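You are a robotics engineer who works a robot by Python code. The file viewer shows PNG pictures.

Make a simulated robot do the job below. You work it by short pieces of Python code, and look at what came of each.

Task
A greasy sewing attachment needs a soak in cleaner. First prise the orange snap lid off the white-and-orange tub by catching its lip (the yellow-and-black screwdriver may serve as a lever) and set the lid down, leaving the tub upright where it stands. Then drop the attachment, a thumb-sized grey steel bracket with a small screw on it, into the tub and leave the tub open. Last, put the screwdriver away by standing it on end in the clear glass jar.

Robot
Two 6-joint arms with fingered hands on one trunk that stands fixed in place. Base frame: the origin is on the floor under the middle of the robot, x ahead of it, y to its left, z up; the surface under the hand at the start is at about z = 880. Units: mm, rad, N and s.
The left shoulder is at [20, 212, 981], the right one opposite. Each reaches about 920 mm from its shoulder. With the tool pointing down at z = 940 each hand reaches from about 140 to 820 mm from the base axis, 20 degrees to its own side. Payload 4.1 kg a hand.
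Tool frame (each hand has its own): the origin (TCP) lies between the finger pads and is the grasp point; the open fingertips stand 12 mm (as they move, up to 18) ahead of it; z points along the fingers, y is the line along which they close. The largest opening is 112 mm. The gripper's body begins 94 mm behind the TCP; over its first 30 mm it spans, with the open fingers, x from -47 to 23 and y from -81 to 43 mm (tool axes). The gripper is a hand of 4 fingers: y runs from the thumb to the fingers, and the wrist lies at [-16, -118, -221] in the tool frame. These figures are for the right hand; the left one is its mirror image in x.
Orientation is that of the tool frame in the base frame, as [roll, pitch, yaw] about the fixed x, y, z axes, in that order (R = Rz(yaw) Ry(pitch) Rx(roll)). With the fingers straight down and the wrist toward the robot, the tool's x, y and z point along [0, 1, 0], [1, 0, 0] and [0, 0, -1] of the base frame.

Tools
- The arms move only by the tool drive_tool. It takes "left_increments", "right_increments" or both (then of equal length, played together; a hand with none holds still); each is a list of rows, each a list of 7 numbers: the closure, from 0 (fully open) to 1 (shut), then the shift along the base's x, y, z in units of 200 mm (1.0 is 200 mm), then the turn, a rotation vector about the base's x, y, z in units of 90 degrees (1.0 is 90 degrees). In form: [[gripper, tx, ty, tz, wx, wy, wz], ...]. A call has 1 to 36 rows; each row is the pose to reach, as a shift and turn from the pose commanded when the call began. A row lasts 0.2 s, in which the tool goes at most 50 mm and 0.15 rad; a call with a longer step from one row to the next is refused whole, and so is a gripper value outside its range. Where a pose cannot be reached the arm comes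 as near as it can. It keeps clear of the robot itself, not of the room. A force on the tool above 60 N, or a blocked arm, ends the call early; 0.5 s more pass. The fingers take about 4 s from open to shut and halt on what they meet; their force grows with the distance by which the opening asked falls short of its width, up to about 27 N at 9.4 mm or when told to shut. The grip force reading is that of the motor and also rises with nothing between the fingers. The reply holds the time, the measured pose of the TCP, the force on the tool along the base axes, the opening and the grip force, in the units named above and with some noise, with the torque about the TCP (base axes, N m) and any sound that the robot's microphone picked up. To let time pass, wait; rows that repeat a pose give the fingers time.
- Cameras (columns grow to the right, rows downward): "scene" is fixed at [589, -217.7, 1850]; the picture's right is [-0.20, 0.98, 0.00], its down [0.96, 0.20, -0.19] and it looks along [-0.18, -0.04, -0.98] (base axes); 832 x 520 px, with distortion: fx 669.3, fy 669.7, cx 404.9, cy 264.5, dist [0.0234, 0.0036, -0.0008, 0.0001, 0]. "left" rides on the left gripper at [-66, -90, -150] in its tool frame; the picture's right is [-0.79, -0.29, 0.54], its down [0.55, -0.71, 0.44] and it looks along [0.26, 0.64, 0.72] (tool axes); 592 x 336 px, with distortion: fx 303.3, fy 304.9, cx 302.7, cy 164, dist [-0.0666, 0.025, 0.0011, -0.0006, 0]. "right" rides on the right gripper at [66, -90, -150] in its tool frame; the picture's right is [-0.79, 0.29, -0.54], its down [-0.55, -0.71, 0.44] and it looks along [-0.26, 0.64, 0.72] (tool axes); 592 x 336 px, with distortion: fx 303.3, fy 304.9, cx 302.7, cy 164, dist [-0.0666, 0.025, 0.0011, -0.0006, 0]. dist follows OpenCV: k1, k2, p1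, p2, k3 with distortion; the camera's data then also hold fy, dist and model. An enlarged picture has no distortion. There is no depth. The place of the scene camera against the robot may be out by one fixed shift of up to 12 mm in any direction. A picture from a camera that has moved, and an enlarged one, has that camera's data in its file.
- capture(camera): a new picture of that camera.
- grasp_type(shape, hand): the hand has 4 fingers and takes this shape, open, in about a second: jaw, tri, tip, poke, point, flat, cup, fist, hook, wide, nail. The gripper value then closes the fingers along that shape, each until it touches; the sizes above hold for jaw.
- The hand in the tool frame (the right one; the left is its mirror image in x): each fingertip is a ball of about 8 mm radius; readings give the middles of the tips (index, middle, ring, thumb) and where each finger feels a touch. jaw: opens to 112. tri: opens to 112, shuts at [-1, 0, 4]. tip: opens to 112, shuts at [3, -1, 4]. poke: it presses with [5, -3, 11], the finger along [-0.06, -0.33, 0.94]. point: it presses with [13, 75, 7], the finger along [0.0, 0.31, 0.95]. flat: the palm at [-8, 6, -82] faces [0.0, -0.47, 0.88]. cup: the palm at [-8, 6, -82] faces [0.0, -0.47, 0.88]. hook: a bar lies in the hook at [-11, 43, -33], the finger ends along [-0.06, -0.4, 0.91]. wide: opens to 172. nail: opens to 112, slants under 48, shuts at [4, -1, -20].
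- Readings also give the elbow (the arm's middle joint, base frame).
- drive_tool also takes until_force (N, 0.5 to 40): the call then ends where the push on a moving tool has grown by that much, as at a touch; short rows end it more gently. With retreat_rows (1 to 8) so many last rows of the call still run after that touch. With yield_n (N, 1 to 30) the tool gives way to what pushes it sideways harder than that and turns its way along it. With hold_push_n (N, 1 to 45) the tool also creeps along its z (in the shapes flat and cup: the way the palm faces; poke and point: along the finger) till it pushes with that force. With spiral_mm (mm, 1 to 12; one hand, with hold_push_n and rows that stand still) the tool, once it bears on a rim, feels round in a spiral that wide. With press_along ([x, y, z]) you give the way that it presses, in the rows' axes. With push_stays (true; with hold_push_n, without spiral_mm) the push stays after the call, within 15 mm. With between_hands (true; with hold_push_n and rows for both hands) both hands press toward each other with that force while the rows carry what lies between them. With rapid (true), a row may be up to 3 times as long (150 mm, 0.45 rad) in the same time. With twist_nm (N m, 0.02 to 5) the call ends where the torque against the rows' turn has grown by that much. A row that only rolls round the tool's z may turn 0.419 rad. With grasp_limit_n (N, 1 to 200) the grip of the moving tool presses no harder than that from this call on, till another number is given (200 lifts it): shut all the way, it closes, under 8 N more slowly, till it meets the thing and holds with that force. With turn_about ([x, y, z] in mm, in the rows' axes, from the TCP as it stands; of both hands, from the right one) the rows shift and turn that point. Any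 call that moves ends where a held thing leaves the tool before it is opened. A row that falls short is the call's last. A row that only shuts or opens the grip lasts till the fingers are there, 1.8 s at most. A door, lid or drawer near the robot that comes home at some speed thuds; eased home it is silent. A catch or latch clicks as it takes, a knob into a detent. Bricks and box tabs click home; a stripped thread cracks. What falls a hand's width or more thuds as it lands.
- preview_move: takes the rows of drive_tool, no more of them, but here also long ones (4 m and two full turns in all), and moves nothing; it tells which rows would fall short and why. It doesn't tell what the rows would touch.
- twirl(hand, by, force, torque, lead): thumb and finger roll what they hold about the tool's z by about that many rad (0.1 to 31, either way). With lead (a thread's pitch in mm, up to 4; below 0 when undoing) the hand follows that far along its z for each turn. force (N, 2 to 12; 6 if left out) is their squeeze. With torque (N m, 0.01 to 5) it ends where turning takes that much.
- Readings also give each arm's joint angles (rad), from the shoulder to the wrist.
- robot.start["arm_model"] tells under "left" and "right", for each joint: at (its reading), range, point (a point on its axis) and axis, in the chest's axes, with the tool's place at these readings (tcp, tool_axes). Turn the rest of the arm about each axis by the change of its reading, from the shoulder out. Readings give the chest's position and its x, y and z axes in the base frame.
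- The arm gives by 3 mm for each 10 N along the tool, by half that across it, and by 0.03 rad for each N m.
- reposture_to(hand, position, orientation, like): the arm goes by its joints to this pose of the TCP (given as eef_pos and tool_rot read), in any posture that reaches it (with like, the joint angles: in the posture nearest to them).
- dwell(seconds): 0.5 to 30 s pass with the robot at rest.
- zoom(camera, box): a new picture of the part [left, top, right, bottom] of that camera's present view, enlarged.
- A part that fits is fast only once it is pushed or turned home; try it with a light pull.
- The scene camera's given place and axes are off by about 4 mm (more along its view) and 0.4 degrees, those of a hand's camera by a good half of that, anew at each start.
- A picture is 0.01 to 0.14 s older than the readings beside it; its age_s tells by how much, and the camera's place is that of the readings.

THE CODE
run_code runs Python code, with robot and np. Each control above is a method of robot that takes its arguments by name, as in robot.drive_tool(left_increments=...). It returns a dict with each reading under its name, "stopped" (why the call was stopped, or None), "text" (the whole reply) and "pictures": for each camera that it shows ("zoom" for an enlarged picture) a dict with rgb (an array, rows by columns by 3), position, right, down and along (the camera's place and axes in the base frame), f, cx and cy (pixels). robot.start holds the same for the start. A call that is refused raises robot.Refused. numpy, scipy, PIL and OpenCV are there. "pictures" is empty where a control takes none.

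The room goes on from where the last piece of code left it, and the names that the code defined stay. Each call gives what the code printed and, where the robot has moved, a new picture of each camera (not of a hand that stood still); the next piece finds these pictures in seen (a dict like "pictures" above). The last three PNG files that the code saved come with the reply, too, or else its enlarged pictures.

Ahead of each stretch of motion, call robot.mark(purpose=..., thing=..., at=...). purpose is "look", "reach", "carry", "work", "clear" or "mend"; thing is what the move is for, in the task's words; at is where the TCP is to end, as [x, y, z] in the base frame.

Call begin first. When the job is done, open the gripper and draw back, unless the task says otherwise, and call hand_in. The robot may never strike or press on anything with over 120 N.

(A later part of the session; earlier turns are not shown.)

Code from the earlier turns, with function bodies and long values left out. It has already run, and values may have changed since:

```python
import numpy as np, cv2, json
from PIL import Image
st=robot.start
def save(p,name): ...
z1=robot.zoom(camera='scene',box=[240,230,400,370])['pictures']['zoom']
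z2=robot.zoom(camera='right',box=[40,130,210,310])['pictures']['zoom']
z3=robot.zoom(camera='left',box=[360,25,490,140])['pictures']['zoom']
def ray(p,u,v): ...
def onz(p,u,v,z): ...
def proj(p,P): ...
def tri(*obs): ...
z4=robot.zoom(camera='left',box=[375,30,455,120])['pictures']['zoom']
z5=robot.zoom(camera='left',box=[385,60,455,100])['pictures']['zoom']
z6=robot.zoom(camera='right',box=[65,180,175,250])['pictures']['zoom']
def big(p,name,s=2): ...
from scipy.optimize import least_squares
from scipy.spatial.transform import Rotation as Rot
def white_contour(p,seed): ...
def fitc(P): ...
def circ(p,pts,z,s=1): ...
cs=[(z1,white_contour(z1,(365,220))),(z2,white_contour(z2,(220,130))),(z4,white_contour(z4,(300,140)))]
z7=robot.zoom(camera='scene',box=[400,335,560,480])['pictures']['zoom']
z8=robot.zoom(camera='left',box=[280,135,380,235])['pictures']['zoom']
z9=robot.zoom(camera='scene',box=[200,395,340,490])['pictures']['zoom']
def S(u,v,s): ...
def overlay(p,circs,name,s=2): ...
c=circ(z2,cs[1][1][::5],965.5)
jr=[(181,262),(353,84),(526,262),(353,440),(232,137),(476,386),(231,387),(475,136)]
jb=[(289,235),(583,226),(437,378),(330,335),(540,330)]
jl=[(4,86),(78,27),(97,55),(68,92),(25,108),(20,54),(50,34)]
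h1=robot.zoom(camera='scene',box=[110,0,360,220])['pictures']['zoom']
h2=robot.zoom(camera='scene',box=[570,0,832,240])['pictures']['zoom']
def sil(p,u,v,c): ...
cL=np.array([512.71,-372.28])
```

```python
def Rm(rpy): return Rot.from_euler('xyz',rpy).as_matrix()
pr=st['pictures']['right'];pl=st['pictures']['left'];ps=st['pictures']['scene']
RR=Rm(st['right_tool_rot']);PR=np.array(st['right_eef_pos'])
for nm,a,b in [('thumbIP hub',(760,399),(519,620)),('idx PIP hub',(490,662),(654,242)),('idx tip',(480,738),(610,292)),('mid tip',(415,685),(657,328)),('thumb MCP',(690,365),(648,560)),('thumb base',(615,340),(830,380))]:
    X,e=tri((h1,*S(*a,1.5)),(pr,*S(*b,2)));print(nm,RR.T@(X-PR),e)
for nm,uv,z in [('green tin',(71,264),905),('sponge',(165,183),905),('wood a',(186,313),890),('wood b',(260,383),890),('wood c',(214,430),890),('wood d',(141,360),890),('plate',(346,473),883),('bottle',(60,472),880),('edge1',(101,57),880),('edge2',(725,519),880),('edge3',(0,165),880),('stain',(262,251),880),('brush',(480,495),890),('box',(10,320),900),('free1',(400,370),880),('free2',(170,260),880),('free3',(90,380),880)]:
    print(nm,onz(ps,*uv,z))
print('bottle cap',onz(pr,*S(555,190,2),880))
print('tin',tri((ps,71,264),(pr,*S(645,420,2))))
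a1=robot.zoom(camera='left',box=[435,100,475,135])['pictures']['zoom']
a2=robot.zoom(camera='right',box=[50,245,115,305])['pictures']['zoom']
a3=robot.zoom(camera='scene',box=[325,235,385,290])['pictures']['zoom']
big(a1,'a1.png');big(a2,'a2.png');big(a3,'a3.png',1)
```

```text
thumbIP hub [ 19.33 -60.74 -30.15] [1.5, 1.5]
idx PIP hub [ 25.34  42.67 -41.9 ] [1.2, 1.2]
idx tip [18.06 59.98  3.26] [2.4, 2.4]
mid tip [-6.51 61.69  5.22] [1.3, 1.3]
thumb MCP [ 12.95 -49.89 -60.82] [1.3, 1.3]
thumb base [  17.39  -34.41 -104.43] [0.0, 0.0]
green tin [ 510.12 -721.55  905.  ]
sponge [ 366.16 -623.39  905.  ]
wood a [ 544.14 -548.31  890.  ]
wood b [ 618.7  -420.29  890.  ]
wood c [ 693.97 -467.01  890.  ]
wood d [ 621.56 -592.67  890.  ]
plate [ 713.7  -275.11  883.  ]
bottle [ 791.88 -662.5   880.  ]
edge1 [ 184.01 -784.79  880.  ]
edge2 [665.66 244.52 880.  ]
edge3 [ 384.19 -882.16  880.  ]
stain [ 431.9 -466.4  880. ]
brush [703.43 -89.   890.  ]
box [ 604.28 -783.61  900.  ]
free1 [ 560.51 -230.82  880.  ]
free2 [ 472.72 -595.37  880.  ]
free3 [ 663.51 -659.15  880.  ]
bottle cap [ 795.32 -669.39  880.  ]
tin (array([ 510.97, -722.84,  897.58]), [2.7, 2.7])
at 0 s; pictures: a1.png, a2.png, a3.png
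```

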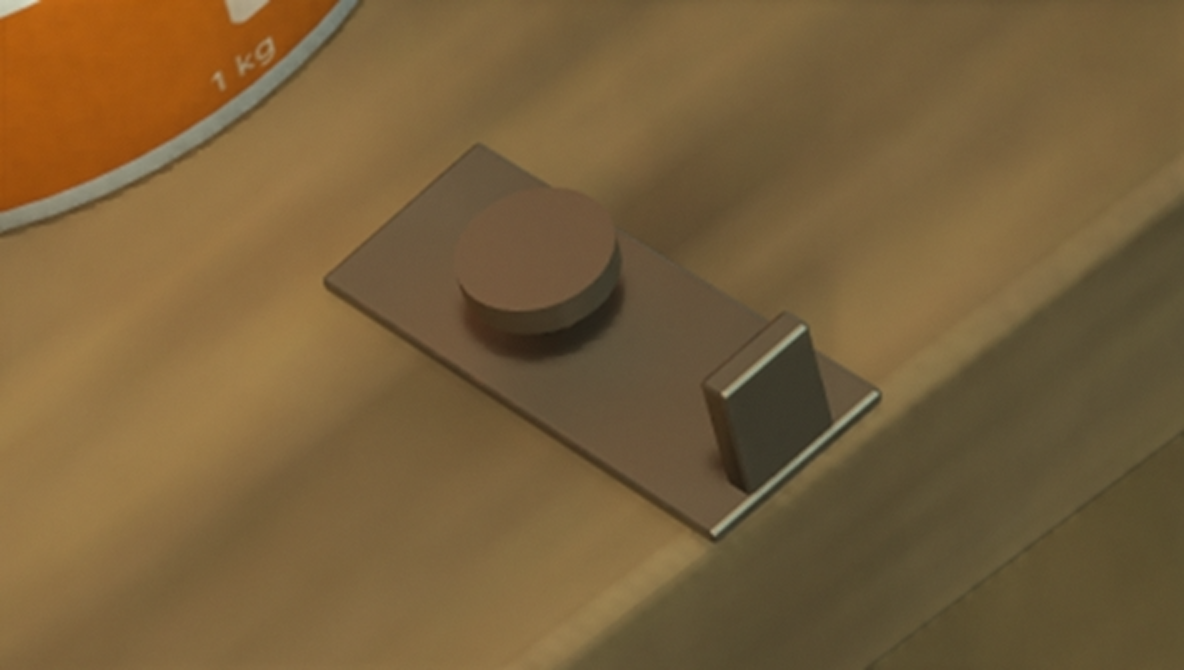

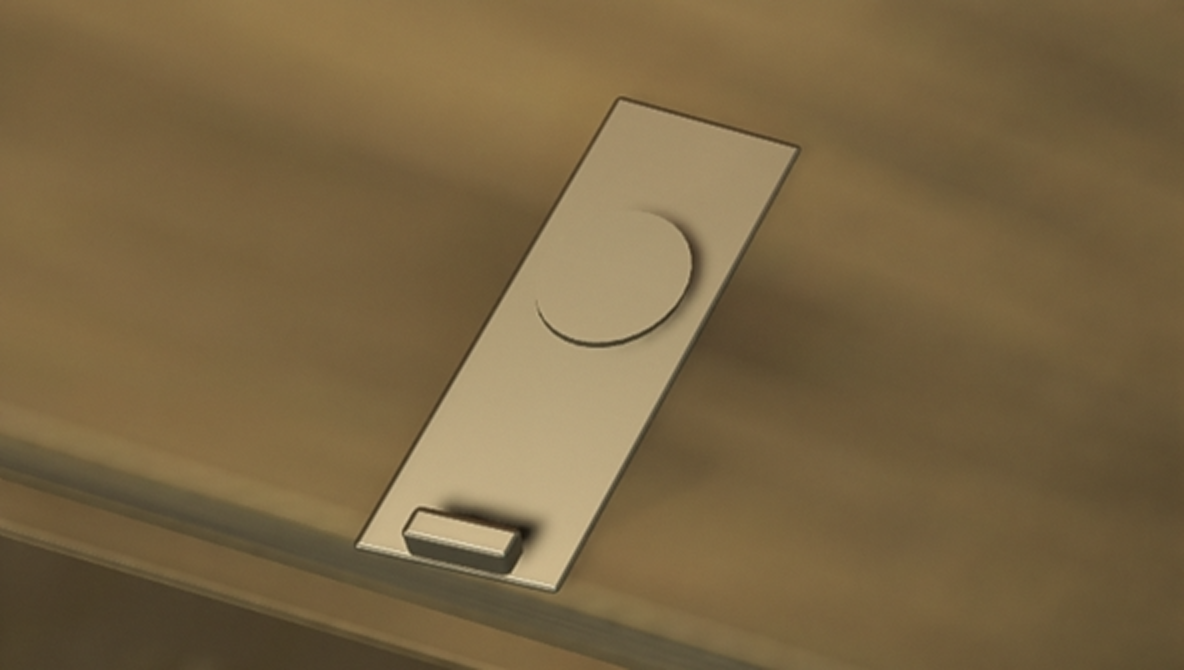

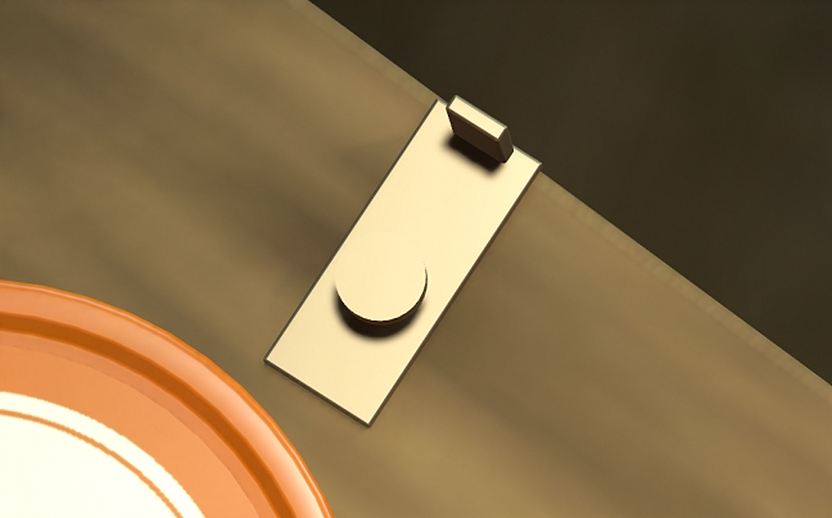

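```python
from scipy.spatial.transform import Slerp
from scipy.interpolate import PchipInterpolator, CubicSpline
AM=st['arm_model'];CH=np.array(st['chest position'])
def fk(h,q):
    m=AM[h];R=np.eye(3);t=np.zeros(3);pts=[]
    for i in range(7):
        p=np.array(m['point'][i]);a=np.array(m['axis'][i]);pts.append(R@p+t+CH)
        if np.linalg.norm(a)<.5: continue
        Ri=Rot.from_rotvec(a/np.linalg.norm(a)*(q[i]-m['at'][i])).as_matrix()
        t=t+R@(p-Ri@p);R=R@Ri
    return R@np.array(m['tcp'])+t+CH,R@np.array(m['tool_axes']).T,np.array(pts)
def ik(h,P,R,q0):
    idx=[0,1,3,4,5,6];rg=np.array(AM[h]['range'])[idx]
    def f(x):
        q=np.zeros(7);q[idx]=x;p,r,_=fk(h,q)
        return np.r_[p-P,200*Rot.from_matrix(r@R.T).as_rotvec()]
    s=least_squares(f,np.clip(np.array(q0)[idx],rg[:,0]+1e-4,rg[:,1]-1e-4),bounds=(rg[:,0],rg[:,1]))
    q=np.zeros(7);q[idx]=s.x;return q,np.linalg.norm(s.fun)
def az(a): a=np.radians(a);return np.array([np.cos(a),np.sin(a),0.])
UP=np.array([0,0,1.])
def Rdown(yaz,tx=0,ty=0):
    # fingers down, tool y at azimuth yaz; then turned about its own x and y (deg)
    y=az(yaz);z=-UP;R=np.c_[np.cross(y,z),y,z]
    return R@Rot.from_euler('x',tx,degrees=True).as_matrix()@Rot.from_euler('y',ty,degrees=True).as_matrix()
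def Rside(h,d,pitch):
    b=np.radians(pitch);z=az(d)*np.cos(b)-UP*np.sin(b)
    y=az(d+90) if h=='left' else az(d-90)
    return np.c_[np.cross(y,z),y,z]
last=dict(st)
def pose(h): return np.array(last[h+'_eef_pos'],float),Rm(last[h+'_tool_rot'])
def dense(h,wps,g0,start=None):
    P0,R0=start or pose(h)
    Ps=np.array([P0]+[w[0] for w in wps],float);Rs=Rot.from_matrix(np.array([R0]+[w[1] for w in wps]));G=np.array([g0]+[w[2] for w in wps],float)
    rv=(Rs*Rs[0].inv()).as_rotvec()
    seg=np.maximum(np.maximum(np.linalg.norm(np.diff(Ps,axis=0),axis=1)/50,(Rs[1:]*Rs[:-1].inv()).magnitude()/.15),.05)
    t=np.r_[0,np.cumsum(seg)];tt=np.linspace(0,t[-1],600)
    return np.c_[PchipInterpolator(t,G)(tt),PchipInterpolator(t,Ps-P0)(tt),PchipInterpolator(t,rv)(tt)]
def rows_of(h,wps,g0,n=None,v=38,w=.125,start=None,ease=.2):
    D=dense(h,wps,g0,start);r=Rot.from_rotvec(D[:,4:])
    ds=np.maximum(np.linalg.norm(np.diff(D[:,1:4],axis=0),axis=1)/v,(r[1:]*r[:-1].inv()).magnitude()/w)+1e-6
    s=np.r_[0,np.cumsum(ds)]
    if n is None: n=max(2,int(np.ceil(s[-1]/(1-ease))))
    u=np.linspace(0,1,1001);vel=np.clip(np.minimum(u,1-u)/ease,0,1);c=np.cumsum(vel);c/=c[-1]
    ss=np.interp(np.arange(1,n+1)/n,u,c)*s[-1]
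    X=np.stack([np.interp(ss,s,D[:,k]) for k in range(7)],1)
    X[:,1:4]/=200;X[:,4:]/=np.pi/2;X[:,0]=np.clip(X[:,0],0,1)
    return X.tolist()
def show(r,hands=('left','right')):
    global last
    last.update({k:v for k,v in r.items() if k!='pictures'})
    for l in r['text'].split('\n'):
        if l.startswith('chest') or any(l.startswith(o+'_') for o in ('left','right') if o not in hands): continue
        print(l)
    return r
TUB=np.array([512.3,-371.8,0])
qL=st['left_joint angles'];qR=st['right_joint angles']
for d in (-75,-90,-100):
    for back in (130,0):
        q,e=ik('left',TUB+UP*930-az(d)*back,Rside('left',d,10),qL);print('L',d,back,q,round(e,1),fk('left',q)[2][[3,5]].round().tolist())
q=qR
for nm,P,R in [('hook',TUB+az(-100)*20+UP*980,Rdown(-100,35)),('lid',TUB+UP*965,Rdown(-100)),('set',np.array([430,-500,895]),Rdown(-100)),('att',np.array([423,-331,875]),Rdown(-111)),('drop',TUB+UP*980,Rdown(-111)),('sd',np.array([635,-144,897]),Rdown(-119,0,12)),('sd up',np.array([620,-190,1050]),Rdown(-110,0,35)),('jar',np.array([686,-385,1170]),Rside('right',0,12)),('jar',np.array([686,-385,1050]),Rside('right',0,12))]:
    q,e=ik('right',P,R,q);print(nm,q,round(e,1),fk('right',q)[2][[3,5]].round().tolist(),R[:,2])
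```

```text
L -75 130 [-0.87  1.04  0.    2.04  0.29 -1.17  1.15] 0.0 [[238.0, 22.0, 1218.0], [307.0, -63.0, 952.0]]
L -75 0 [-0.97  1.23  0.    1.49  0.49 -0.84  0.97] 0.0 [[227.0, -38.0, 1167.0], [341.0, -189.0, 952.0]]
L -90 130 [-0.65  1.02  0.    1.98 -0.22 -1.03  1.27] 0.0 [[287.0, 77.0, 1205.0], [394.0, -21.0, 952.0]]
L -90 0 [-0.85  1.21  0.    1.57 -0.01 -0.8   1.24] 0.0 [[258.0, -9.0, 1166.0], [394.0, -151.0, 952.0]]
L -100 130 [-0.53  1.05  0.    1.86 -0.59 -0.92  1.43] 0.0 [[314.0, 104.0, 1185.0], [457.0, -6.0, 952.0]]
L -100 0 [-0.76  1.22  0.    1.56 -0.36 -0.78  1.43] 0.0 [[282.0, 10.0, 1156.0], [434.0, -134.0, 952.0]]
hook [ 0.11  0.43  0.    1.41 -0.4   1.28  1.75] 0.0 [[209.0, -342.0, 1277.0], [487.0, -418.0, 1229.0]] [ 0.1   0.56 -0.82]
lid [-0.14  0.53  0.    1.68 -0.96  1.42  2.31] 0.0 [[237.0, -288.0, 1277.0], [517.0, -253.0, 1186.0]] [ 0.  0. -1.]
set [ 0.22  0.38  0.    2.04 -1.22  1.09  2.38] 0.0 [[188.0, -360.0, 1281.0], [434.0, -381.0, 1116.0]] [ 0.  0. -1.]
att [-0.17  0.51  0.    2.1  -0.91  1.26  2.79] 0.0 [[230.0, -282.0, 1283.0], [450.0, -215.0, 1096.0]] [ 0.  0. -1.]
drop [-0.14  0.58  0.    1.52 -0.87  1.57  2.38] 0.0 [[252.0, -280.0, 1267.0], [539.0, -256.0, 1201.0]] [ 0.  0. -1.]
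sd [-0.43  1.28  0.    0.64 -0.82  1.84  2.64] 0.0 [[354.0, -94.0, 1101.0], [638.0, -10.0, 1110.0]] [ 0.18 -0.1  -0.98]
sd up [-0.51  0.76  0.    1.41 -1.11  1.57  2.97] 0.0 [[267.0, -166.0, 1259.0], [528.0, -31.0, 1222.0]] [ 0.54 -0.2  -0.82]
jar [-0.06  0.39  0.    1.6  -1.72  0.81  3.  ] 60.2 [[195.0, -314.0, 1296.0], [490.0, -280.0, 1283.0]] [ 0.98  0.   -0.21]
jar [ 0.01  0.49  0.    1.65 -1.7   0.76  3.  ] 97.4 [[227.0, -321.0, 1273.0], [516.0, -292.0, 1210.0]] [ 0.98  0.   -0.21]
at 0 s; pictures: none, as the robot has not moved
```

```python
robot.mark(purpose='reach',thing='white-and-orange tub',at=[512,-367,930])
r=show(robot.grasp_type(shape='wide',hand='left'),('left',))
robot.mark(purpose='reach',thing='lip of the orange snap lid',at=[509,-392,980])
r=show(robot.grasp_type(shape='hook',hand='right'),('right',))
h1=robot.zoom(camera='scene',box=[110,20,330,230])['pictures']['zoom']
cr=robot.capture(camera='right')['pictures']['right'];cl=robot.capture(camera='left')['pictures']['left']
big(h1,'h1.png',1.5);big(cr,'h2.png',2);big(cl,'h3.png',2)
```

```text
clock: 0.9
left_eef_pos: [317.8, -39.8, 1237.4]
left_tool_rot: [-3.141, -0.001, 1.024]
left_ft_force: [-0.3, 0.7, -0.5]
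left_torque: [-0.01, 0.0, -0.01]
left_width: 169.3
left_finger_force: 0.1
left_shape: wide
left_fingertips: [[-15.3, 91.5, -18.9], [10.9, 90.2, -14.6], [36.9, 89.1, -19.2], [-1.4, -91.9, -17.4]]
left_joint angles: [-1.152, 0.166, 0.0, 1.546, -0.513, 1.218, 0.635]
left_elbow: [57.3, 253.8, 1351.0]
clock: 2.5
right_eef_pos: [393.6, -447.8, 1201.4]
right_tool_rot: [-3.141, 0.001, 1.023]
right_ft_force: [0.9, -0.2, -0.3]
right_torque: [-0.02, 0.0, 0.0]
right_width: 39.9
right_finger_force: 0.0
right_shape: hook
right_fingertips: [[10.7, 49.5, -5.3], [-11.1, 56.1, 1.7], [-33.0, 48.0, -4.3], [51.3, 55.8, -47.2]]
right_joint angles: [-0.084, -0.127, 0.0, 1.597, -0.726, 1.162, 0.648]
right_elbow: [10.5, -338.8, 1334.1]
at 2 s; pictures: scene, right, left, h1.png, h2.png, h3.png
```

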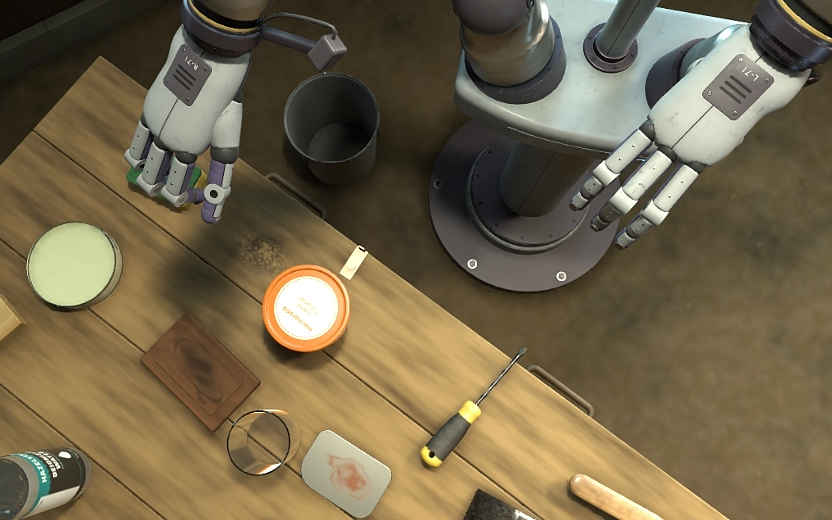

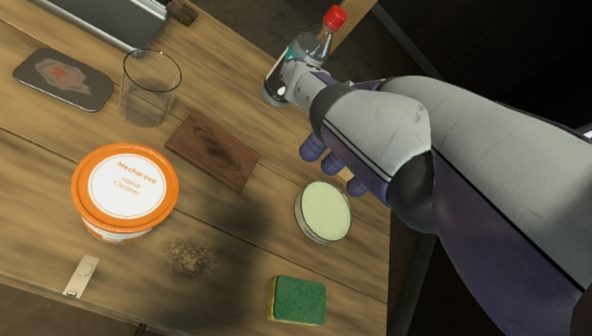

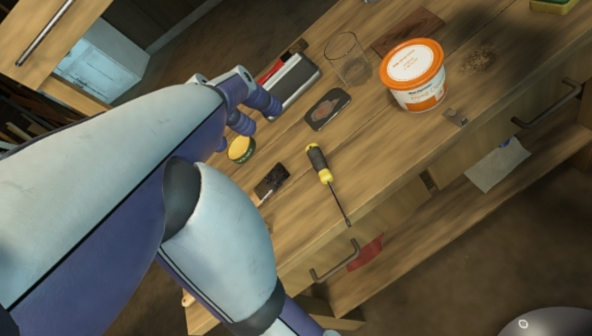

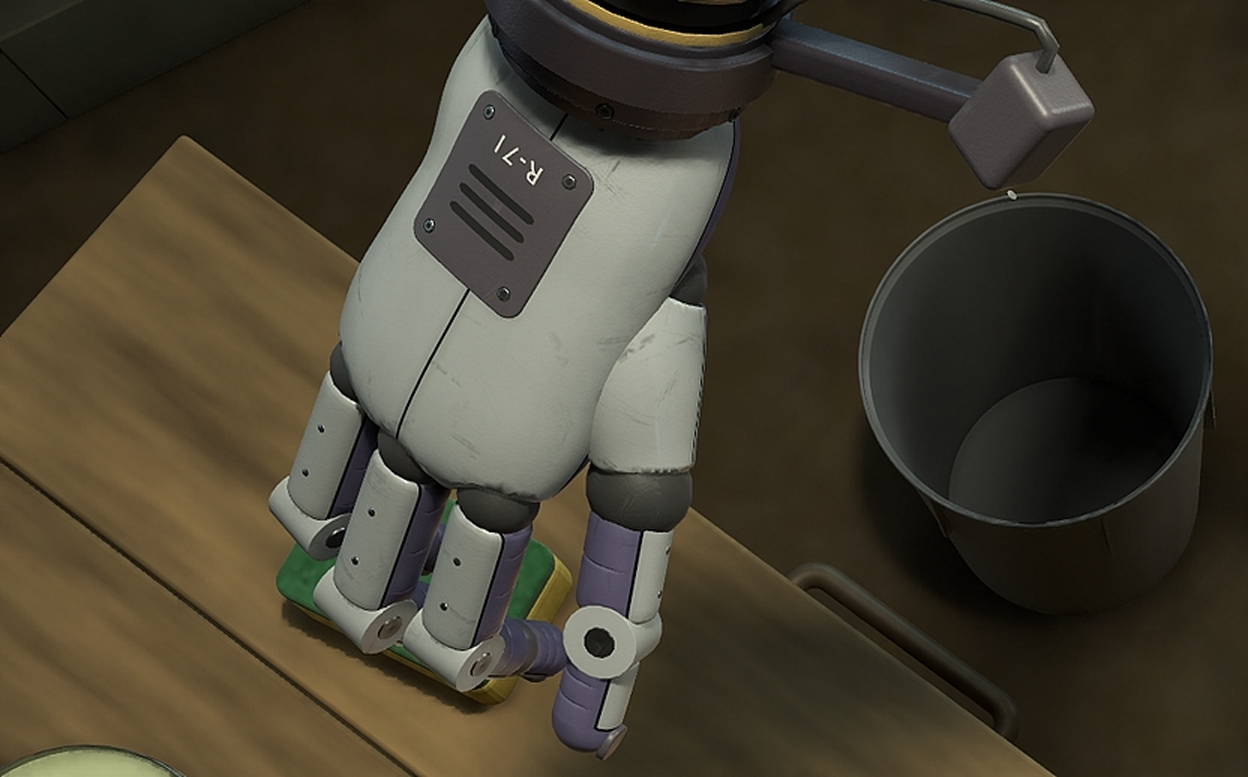

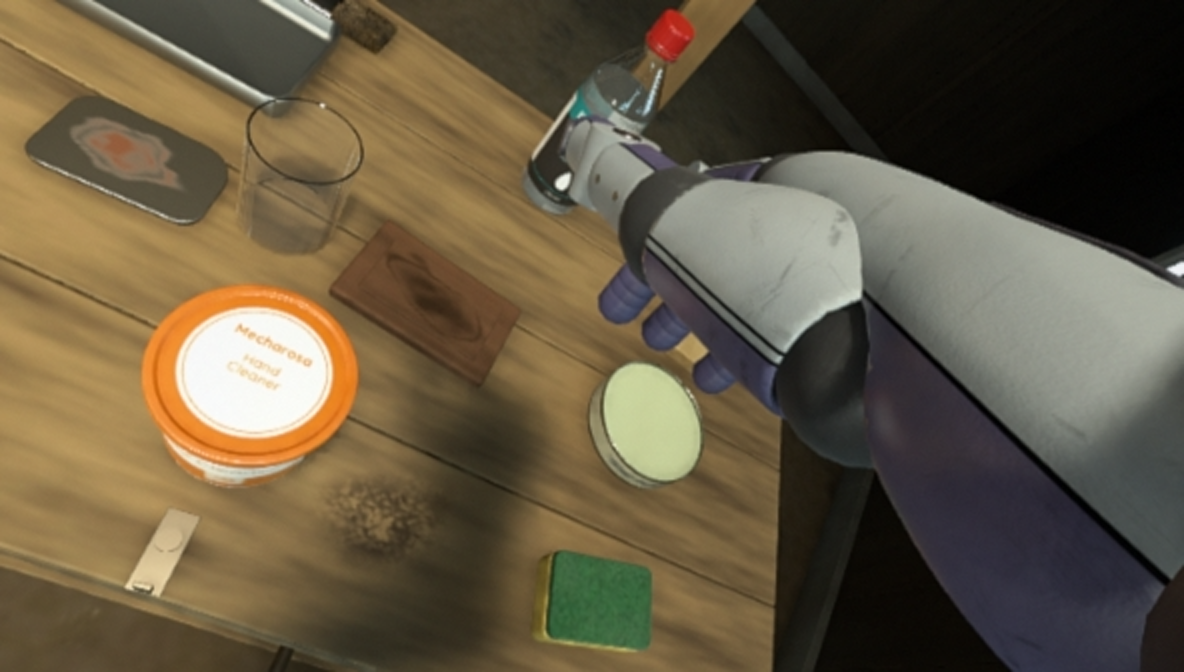

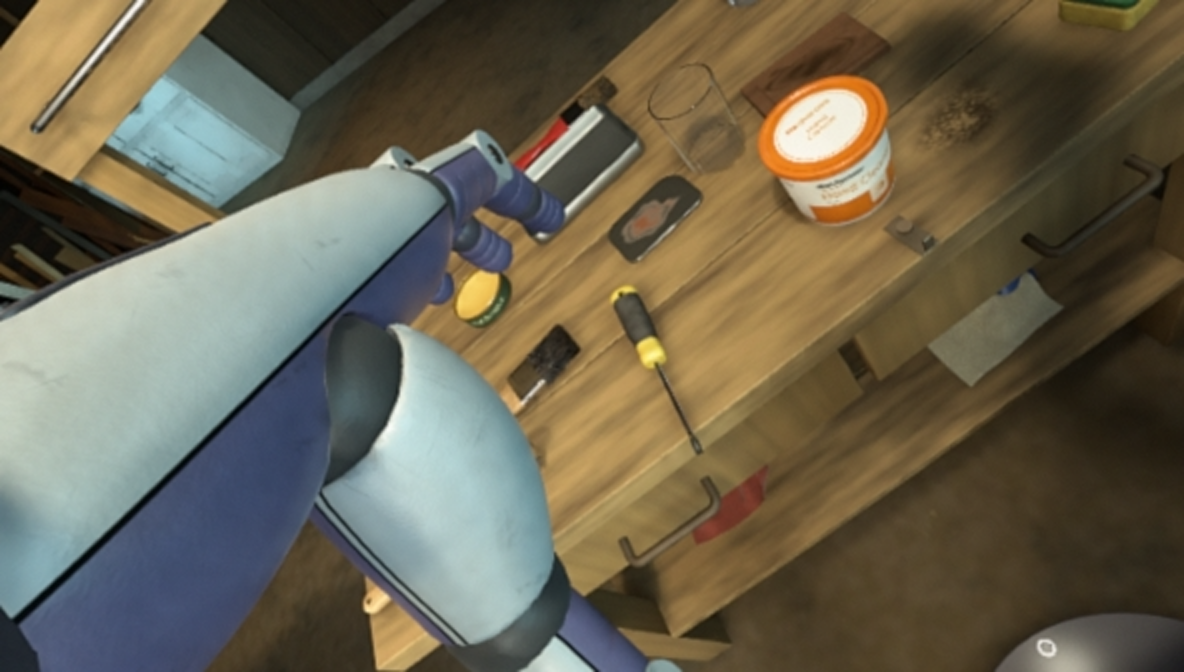

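```python
print([onz(cr,*S(u,v,2),905).round() for u,v in [(552,551),(652,566),(651,650),(547,641)]])
dL=-92;RL=Rside('left',dL,8);PL=TUB+UP*929
wl=[(PL-az(dL)*125+UP*70+np.array([-15,0,0]),Rside('left',dL,20),0),(PL-az(dL)*55+UP*12,RL,0),(PL,RL,0.1)]
phi=-100;RH=Rdown(phi,30);out=az(phi)
tipT=np.array([-11.1+2.4,48.75,-4.8])
def hookP(rad,z): return TUB+out*rad+UP*z-RH@tipT
wr=[(hookP(92,1020),RH,0),(hookP(84,965),RH,0),(hookP(74,947),RH,0)]
n=max(len(rows_of('left',wl,0)),len(rows_of('right',wr,0)))
rl=rows_of('left',wl,0,n=n);rr=rows_of('right',wr,0,n=n)
print(n,hookP(74,947))
def trace(h,rows,every=2):
    P0,R0=pose(h);q=last[h+'_joint angles']
    for i,x in enumerate(rows):
        P=P0+200*np.array(x[1:4]);R=Rot.from_rotvec(np.array(x[4:])*np.pi/2).as_matrix()@R0
        q,e=ik(h,P,R,q)
        if i%every==0 or i==len(rows)-1: print(i,P.round(),q,round(e,1),fk(h,q)[2][[3,5]].round().tolist())
trace('left',rl);trace('right',rr)
print(robot.preview_move(left_increments=rl,right_increments=rr)['text'])
```

```text
[array([ 398., -593.,  905.]), array([ 376., -689.,  905.]), array([ 312., -672.,  905.]), array([ 334., -579.,  905.])]
19 [ 515.77 -402.25  967.22]
0 [ 321.  -41. 1235.] [-1.15  0.16  0.    1.56 -0.51  1.2   0.65] 0.0 [[60.0, 253.0, 1351.0], [228.0, 37.0, 1456.0]]
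2 [ 342.  -50. 1219.] [-1.08  0.16  0.    1.62 -0.49  1.07  0.73] 0.0 [[66.0, 256.0, 1350.0], [251.0, 44.0, 1433.0]]
4 [ 381.  -72. 1186.] [-0.96  0.19  0.    1.74 -0.47  0.79  0.88] 0.0 [[80.0, 255.0, 1348.0], [289.0, 52.0, 1384.0]]
6 [ 418. -104. 1146.] [-0.86  0.25  0.    1.87 -0.5   0.46  1.08] 0.0 [[103.0, 243.0, 1345.0], [323.0, 51.0, 1320.0]]
8 [ 453. -145. 1100.] [-0.57  0.36  0.    2.02 -2.23 -0.05  2.82] 5.3 [[160.0, 242.0, 1327.0], [354.0, 33.0, 1249.0]]
10 [ 481. -193. 1051.] [-0.6   0.55  0.    1.89 -2.23 -0.02  3.  ] 44.7 [[207.0, 195.0, 1305.0], [389.0, -19.0, 1214.0]]
12 [ 501. -245. 1001.] [-0.62  0.75  0.    1.72 -2.08 -0.05  3.  ] 82.3 [[249.0, 144.0, 1269.0], [432.0, -69.0, 1172.0]]
14 [ 513. -298.  951.] [-0.74  1.06  0.    1.82 -0.18 -0.91  1.31] 0.0 [[274.0, 48.0, 1202.0], [403.0, -73.0, 970.0]]
16 [ 514. -353.  931.] [-0.8   1.19  0.    1.64 -0.12 -0.87  1.31] 0.0 [[270.0, 5.0, 1168.0], [403.0, -127.0, 946.0]]
18 [ 512. -372.  929.] [-0.83  1.23  0.    1.57 -0.09 -0.84  1.3 ] 0.0 [[265.0, -7.0, 1159.0], [402.0, -146.0, 943.0]]
0 [ 395. -448. 1201.] [-0.08 -0.12  0.    1.59 -0.73  1.17  0.66] 0.0 [[13.0, -340.0, 1333.0], [287.0, -400.0, 1423.0]]
2 [ 405. -448. 1201.] [-0.08 -0.06  0.    1.52 -0.73  1.24  0.75] 0.0 [[34.0, -339.0, 1333.0], [307.0, -399.0, 1427.0]]
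4 [ 424. -447. 1197.] [-0.07  0.05  0.    1.38 -0.71  1.36  0.91] 0.0 [[73.0, -335.0, 1331.0], [343.0, -400.0, 1430.0]]
6 [ 443. -445. 1188.] [-0.06  0.16  0.    1.24 -0.68  1.48  1.06] 0.0 [[115.0, -331.0, 1323.0], [380.0, -405.0, 1428.0]]
8 [ 463. -442. 1172.] [-0.03  0.27  0.    1.09 -0.64  1.59  1.21] 0.0 [[155.0, -328.0, 1310.0], [416.0, -412.0, 1418.0]]
10 [ 482. -438. 1147.] [ 0.01  0.38  0.    0.98 -0.58  1.67  1.37] 0.0 [[191.0, -327.0, 1294.0], [450.0, -421.0, 1396.0]]
12 [ 503. -430. 1099.] [ 0.05  0.45  0.    0.99 -0.5   1.66  1.57] 0.0 [[215.0, -330.0, 1278.0], [482.0, -429.0, 1350.0]]
14 [ 513. -419. 1034.] [ 0.08  0.45  0.    1.21 -0.47  1.47  1.71] 0.0 [[215.0, -336.0, 1275.0], [495.0, -424.0, 1285.0]]
16 [ 514. -411.  982.] [ 0.11  0.46  0.    1.38 -0.49  1.3   1.78] 0.0 [[216.0, -340.0, 1273.0], [496.0, -416.0, 1233.0]]
18 [ 516. -402.  967.] [ 0.1   0.46  0.    1.43 -0.5   1.26  1.81] 0.0 [[218.0, -339.0, 1272.0], [498.0, -408.0, 1218.0]]
left hand would fall short: row 9, 10, 11, 12, 13, 14, 15, 16, 17, 18, 19 (row 9: the arm can't take that pose from this posture; short by 11.0 mm and 0.035 rad; another posture of the arm reaches the last pose)
left fingertips at the last pose, as now bent (base frame): [[605.0, -358.0, 946.0], [607.0, -356.0, 920.0], [608.0, -347.0, 895.0], [421.0, -351.0, 931.0]]
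right fingertips at the last pose, as now bent (base frame): [[518.0, -448.0, 948.0], [496.0, -447.0, 938.0], [475.0, -439.0, 947.0], [554.0, -481.0, 980.0]]
at 2 s; pictures: scene
```

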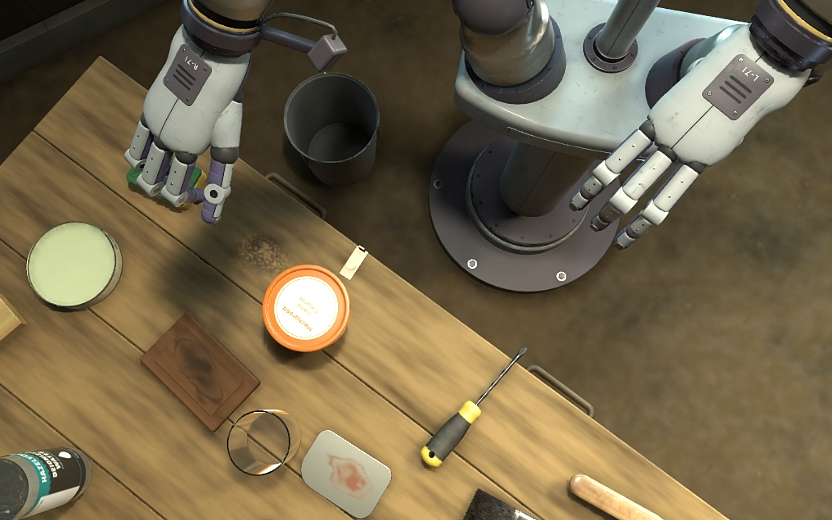

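```python
def rows_joint(h,wps,g0,n=None,v=38,w=.125,ease=.2,q0=None,seeds=None):
    P0,R0=pose(h);q=np.array(last[h+'_joint angles']);q,_=ik(h,P0,R0,q);Q=[q];G=[g0]
    for i,wp in enumerate(wps):
        q,e=ik(h,wp[0],wp[1],seeds[i] if seeds and seeds[i] is not None else q);assert e<1,e;Q.append(q);G.append(wp[2])
    Q=np.array(Q);Ps=np.array([P0]+[w_[0] for w_ in wps]);Rs=Rot.from_matrix(np.array([R0]+[w_[1] for w_ in wps]))
    seg=np.maximum(np.maximum(np.linalg.norm(np.diff(Ps,axis=0),axis=1)/50,(Rs[1:]*Rs[:-1].inv()).magnitude()/.15),.05)
    t=np.r_[0,np.cumsum(seg)];tt=np.linspace(0,t[-1],300)
    QQ=PchipInterpolator(t,Q)(tt);F=[fk(h,a) for a in QQ]
    r=Rot.from_matrix(np.array([f[1]@R0.T for f in F]))
    D=np.c_[PchipInterpolator(t,G)(tt),np.array([f[0]-P0 for f in F]),r.as_rotvec()]
    ds=np.maximum(np.linalg.norm(np.diff(D[:,1:4],axis=0),axis=1)/v,(r[1:]*r[:-1].inv()).magnitude()/w)+1e-6
    s=np.r_[0,np.cumsum(ds)]
    if n is None: n=max(2,int(np.ceil(s[-1]/(1-ease))))
    u=np.linspace(0,1,1001);vel=np.clip(np.minimum(u,1-u)/ease,0,1);c=np.cumsum(vel);c/=c[-1]
    ss=np.interp(np.arange(1,n+1)/n,u,c)*s[-1]
    X=np.stack([np.interp(ss,s,D[:,k]) for k in range(7)],1)
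    X[:,1:4]/=200;X[:,4:]/=np.pi/2;X[:,0]=np.clip(X[:,0],0,1)
    return X.tolist()
rl=rows_joint('left',wl,0,n=20,seeds=[[-.7,1,0,1.8,-.2,-.8,1.3],None,None]);rr=rows_of('right',wr,0,n=20)
for x in rl: print((pose('left')[0]+200*np.array(x[1:4])).round(),end=' ')
print(robot.preview_move(left_increments=rl,right_increments=rr)['text'])
```

```text
[ 319.  -42. 1234.] [ 324.  -50. 1224.] [ 332.  -62. 1208.] [ 343.  -80. 1188.] [ 357.  -99. 1168.] [ 372. -117. 1150.] [ 388. -134. 1134.] [ 407. -150. 1118.] [ 426. -166. 1102.] [ 447. -182. 1084.] [ 466. -198. 1065.] [ 484. -215. 1043.] [ 498. -233. 1018.] [ 503. -254.  991.] [ 509. -282.  970.] [ 513. -309.  949.] [ 515. -333.  932.] [ 514. -355.  929.] [ 513. -368.  929.] [ 512. -372.  929.] every row is in reach
left fingertips at the last pose, as now bent (base frame): [[605.0, -358.0, 946.0], [607.0, -356.0, 920.0], [608.0, -347.0, 895.0], [421.0, -351.0, 931.0]]
right fingertips at the last pose, as now bent (base frame): [[518.0, -448.0, 948.0], [496.0, -447.0, 938.0], [475.0, -439.0, 947.0], [554.0, -481.0, 980.0]]
at 2 s; pictures: scene
```

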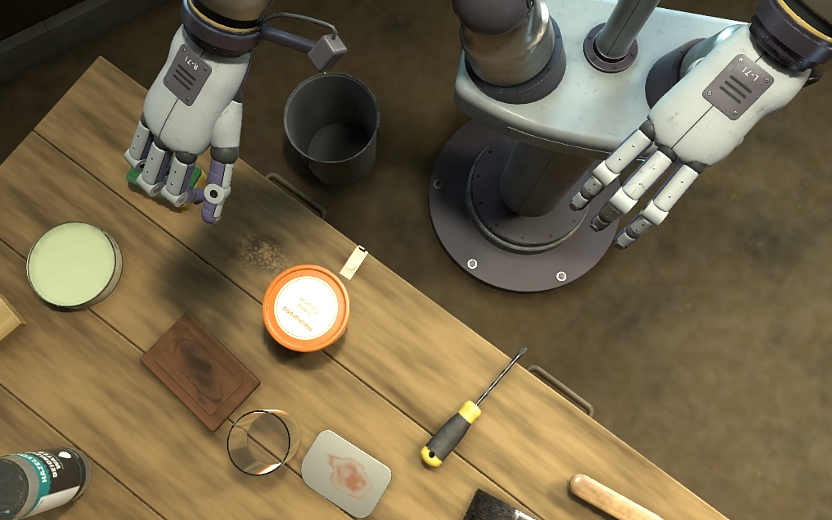

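```python
wl=[(PL-az(dL)*125+UP*70+np.array([-15,0,0]),Rside('left',dL,20),0),(PL-az(dL)*65+UP*16,Rside('left',dL,10),0),(PL-az(dL)*25+UP*2,RL,0.08)]
rl=rows_joint('left',wl,0,n=20,seeds=[[-.7,1,0,1.8,-.2,-.8,1.3],None,None])
pv=robot.preview_move(left_increments=rl,right_increments=rr)['text'];print(pv)
assert pv.startswith('every row')
robot.mark(purpose='reach',thing='white-and-orange tub and the lip of its orange lid',at=[513,-347,931])
r=show(robot.drive_tool(left_increments=rl,right_increments=rr))
s1=robot.zoom(camera='scene',box=[200,210,460,400])['pictures']['zoom']
cr=robot.capture(camera='right')['pictures']['right'];cl=robot.capture(camera='left')['pictures']['left']
TC=lambda c:[(c[0],c[1],965.5,42.1),(c[0],c[1],958,58.3),(c[0],c[1],880,50.1)]
big(s1,'s1.png',1.5);overlay(cr,TC(TUB),'o1.png');overlay(cl,TC(TUB),'o2.png')
```

```text
every row is in reach
left fingertips at the last pose, as now bent (base frame): [[606.0, -333.0, 948.0], [608.0, -331.0, 922.0], [609.0, -322.0, 897.0], [421.0, -326.0, 933.0]]
right fingertips at the last pose, as now bent (base frame): [[518.0, -448.0, 948.0], [496.0, -447.0, 938.0], [475.0, -439.0, 947.0], [554.0, -481.0, 980.0]]
clock: 7.0
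left_eef_pos: [513.0, -348.4, 929.5]
left_tool_rot: [3.134, 1.43, 1.531]
left_ft_force: [0.0, 0.5, -1.2]
left_torque: [-0.02, -0.03, -0.01]
left_width: 159.6
left_finger_force: 0.0
left_shape: wide
left_fingertips: [[-14.4, 86.6, -13.0], [11.2, 87.3, -13.1], [36.7, 87.5, -16.1], [-0.3, -86.3, -12.9]]
left_joint angles: [-0.796, 1.183, 0.0, 1.658, -0.124, -0.881, 1.307]
left_elbow: [270.8, 12.3, 1166.2]
right_eef_pos: [515.1, -402.2, 965.9]
right_tool_rot: [-2.62, -0.001, -0.174]
right_ft_force: [-0.5, -0.3, 0.3]
right_torque: [-0.03, 0.01, 0.0]
right_width: 39.9
right_finger_force: 0.0
right_shape: hook
right_fingertips: [[10.2, 46.4, -7.3], [-10.7, 51.4, -0.3], [-32.0, 43.4, -6.0], [54.5, 52.4, -45.8]]
right_joint angles: [0.098, 0.459, 0.0, 1.44, -0.497, 1.257, 1.813]
right_elbow: [214.5, -339.2, 1272.0]
left joints allow a turn about the tool's z of: [2.094, -0.698]
right joints allow a turn about the tool's z of: [0.698, -1.047]
at 7 s; pictures: scene, right, left, s1.png, o1.png, o2.png
```

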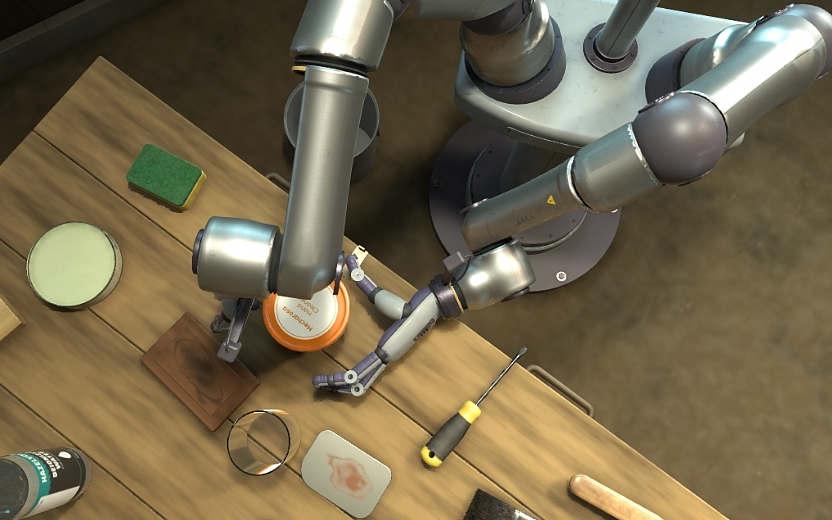

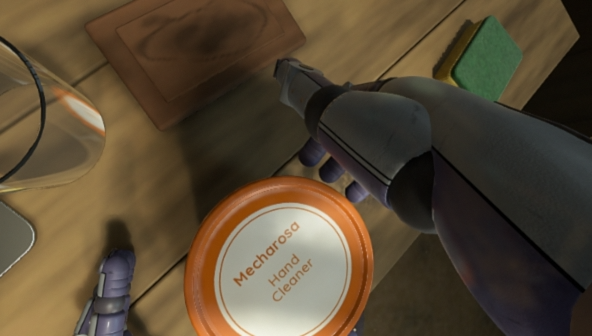

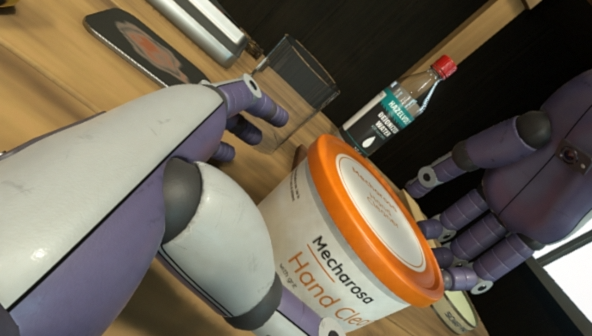

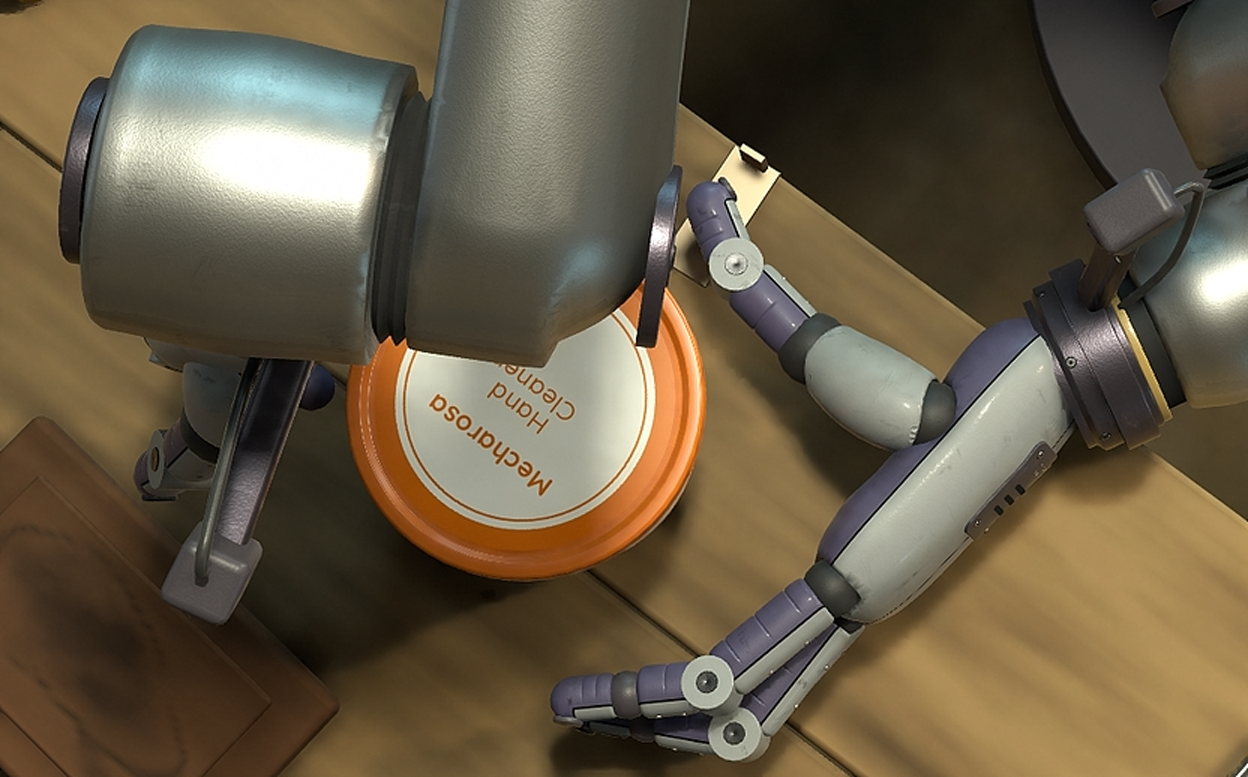

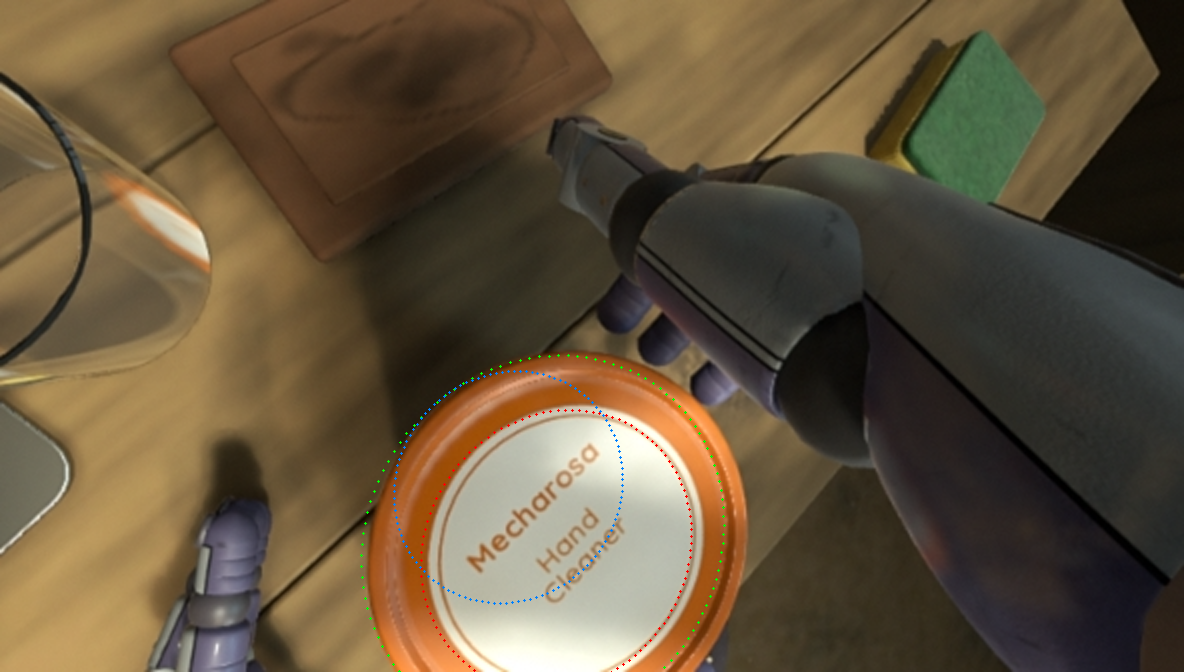

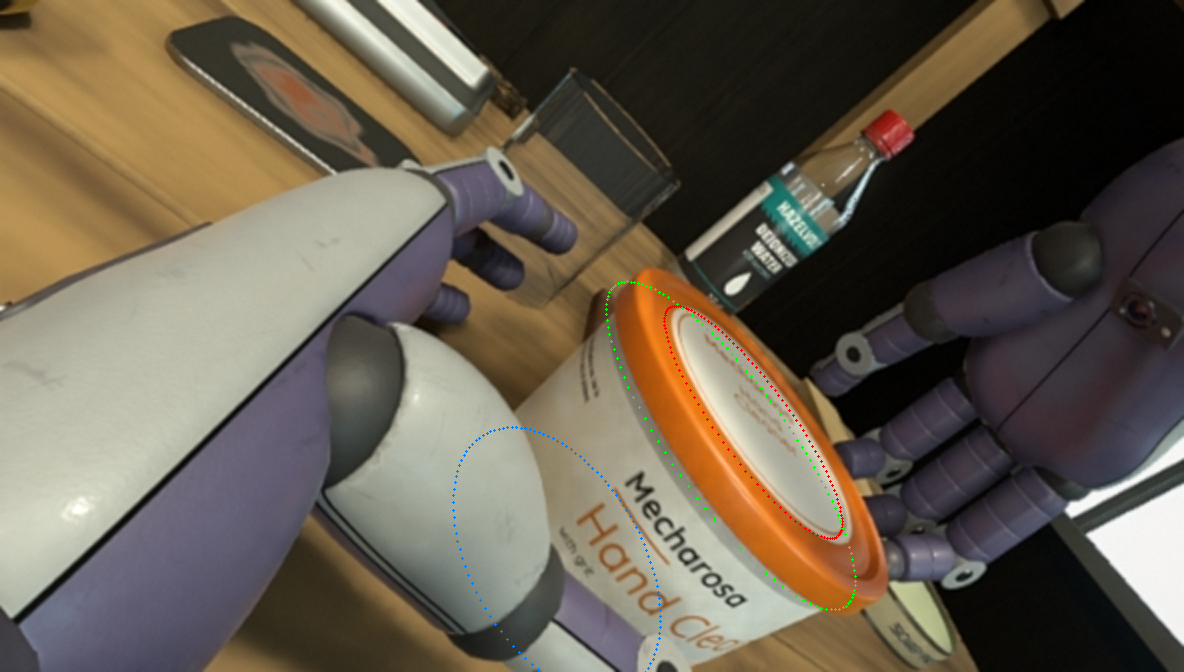

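```python
k1=robot.zoom(camera='left',box=[280,120,360,190])['pictures']['zoom']
k2=robot.zoom(camera='left',box=[380,240,500,330])['pictures']['zoom']
k3=robot.zoom(camera='right',box=[170,120,400,336])['pictures']['zoom']
overlay(k1,TC(TUB),'o1.png');overlay(k2,TC(TUB),'o2.png')
def tips(h):
    P,R=pose(h);return P+np.array(last[h+'_fingertips'])@R.T
im=cv2.resize(k3['rgb'],None,fx=2,fy=2).copy()
for q in proj(k3,tips('right')): cv2.circle(im,tuple(int(a*2) for a in q),3,(0,255,0),-1)
Image.fromarray(im).save('o3.png')
print(circ(cr,[(427,560),(702,530),(580,404),(470,455),(670,445),(670,632),(445,640)],965.5,2))
print(tips('right'),tips('left'))
```

```text
[ 509.65 -372.58   43.65    0.31]
[[ 517.57 -447.17  949.12]
 [ 496.85 -444.39  940.54]
 [ 476.57 -436.67  949.45]
 [ 556.95 -478.85  979.56]] [[ 599.89 -340.35  945.67]
 [ 600.73 -336.68  920.34]
 [ 601.17 -330.15  895.52]
 [ 427.15 -332.89  931.52]]
at 7 s; pictures: o1.png, o2.png, o3.png
```

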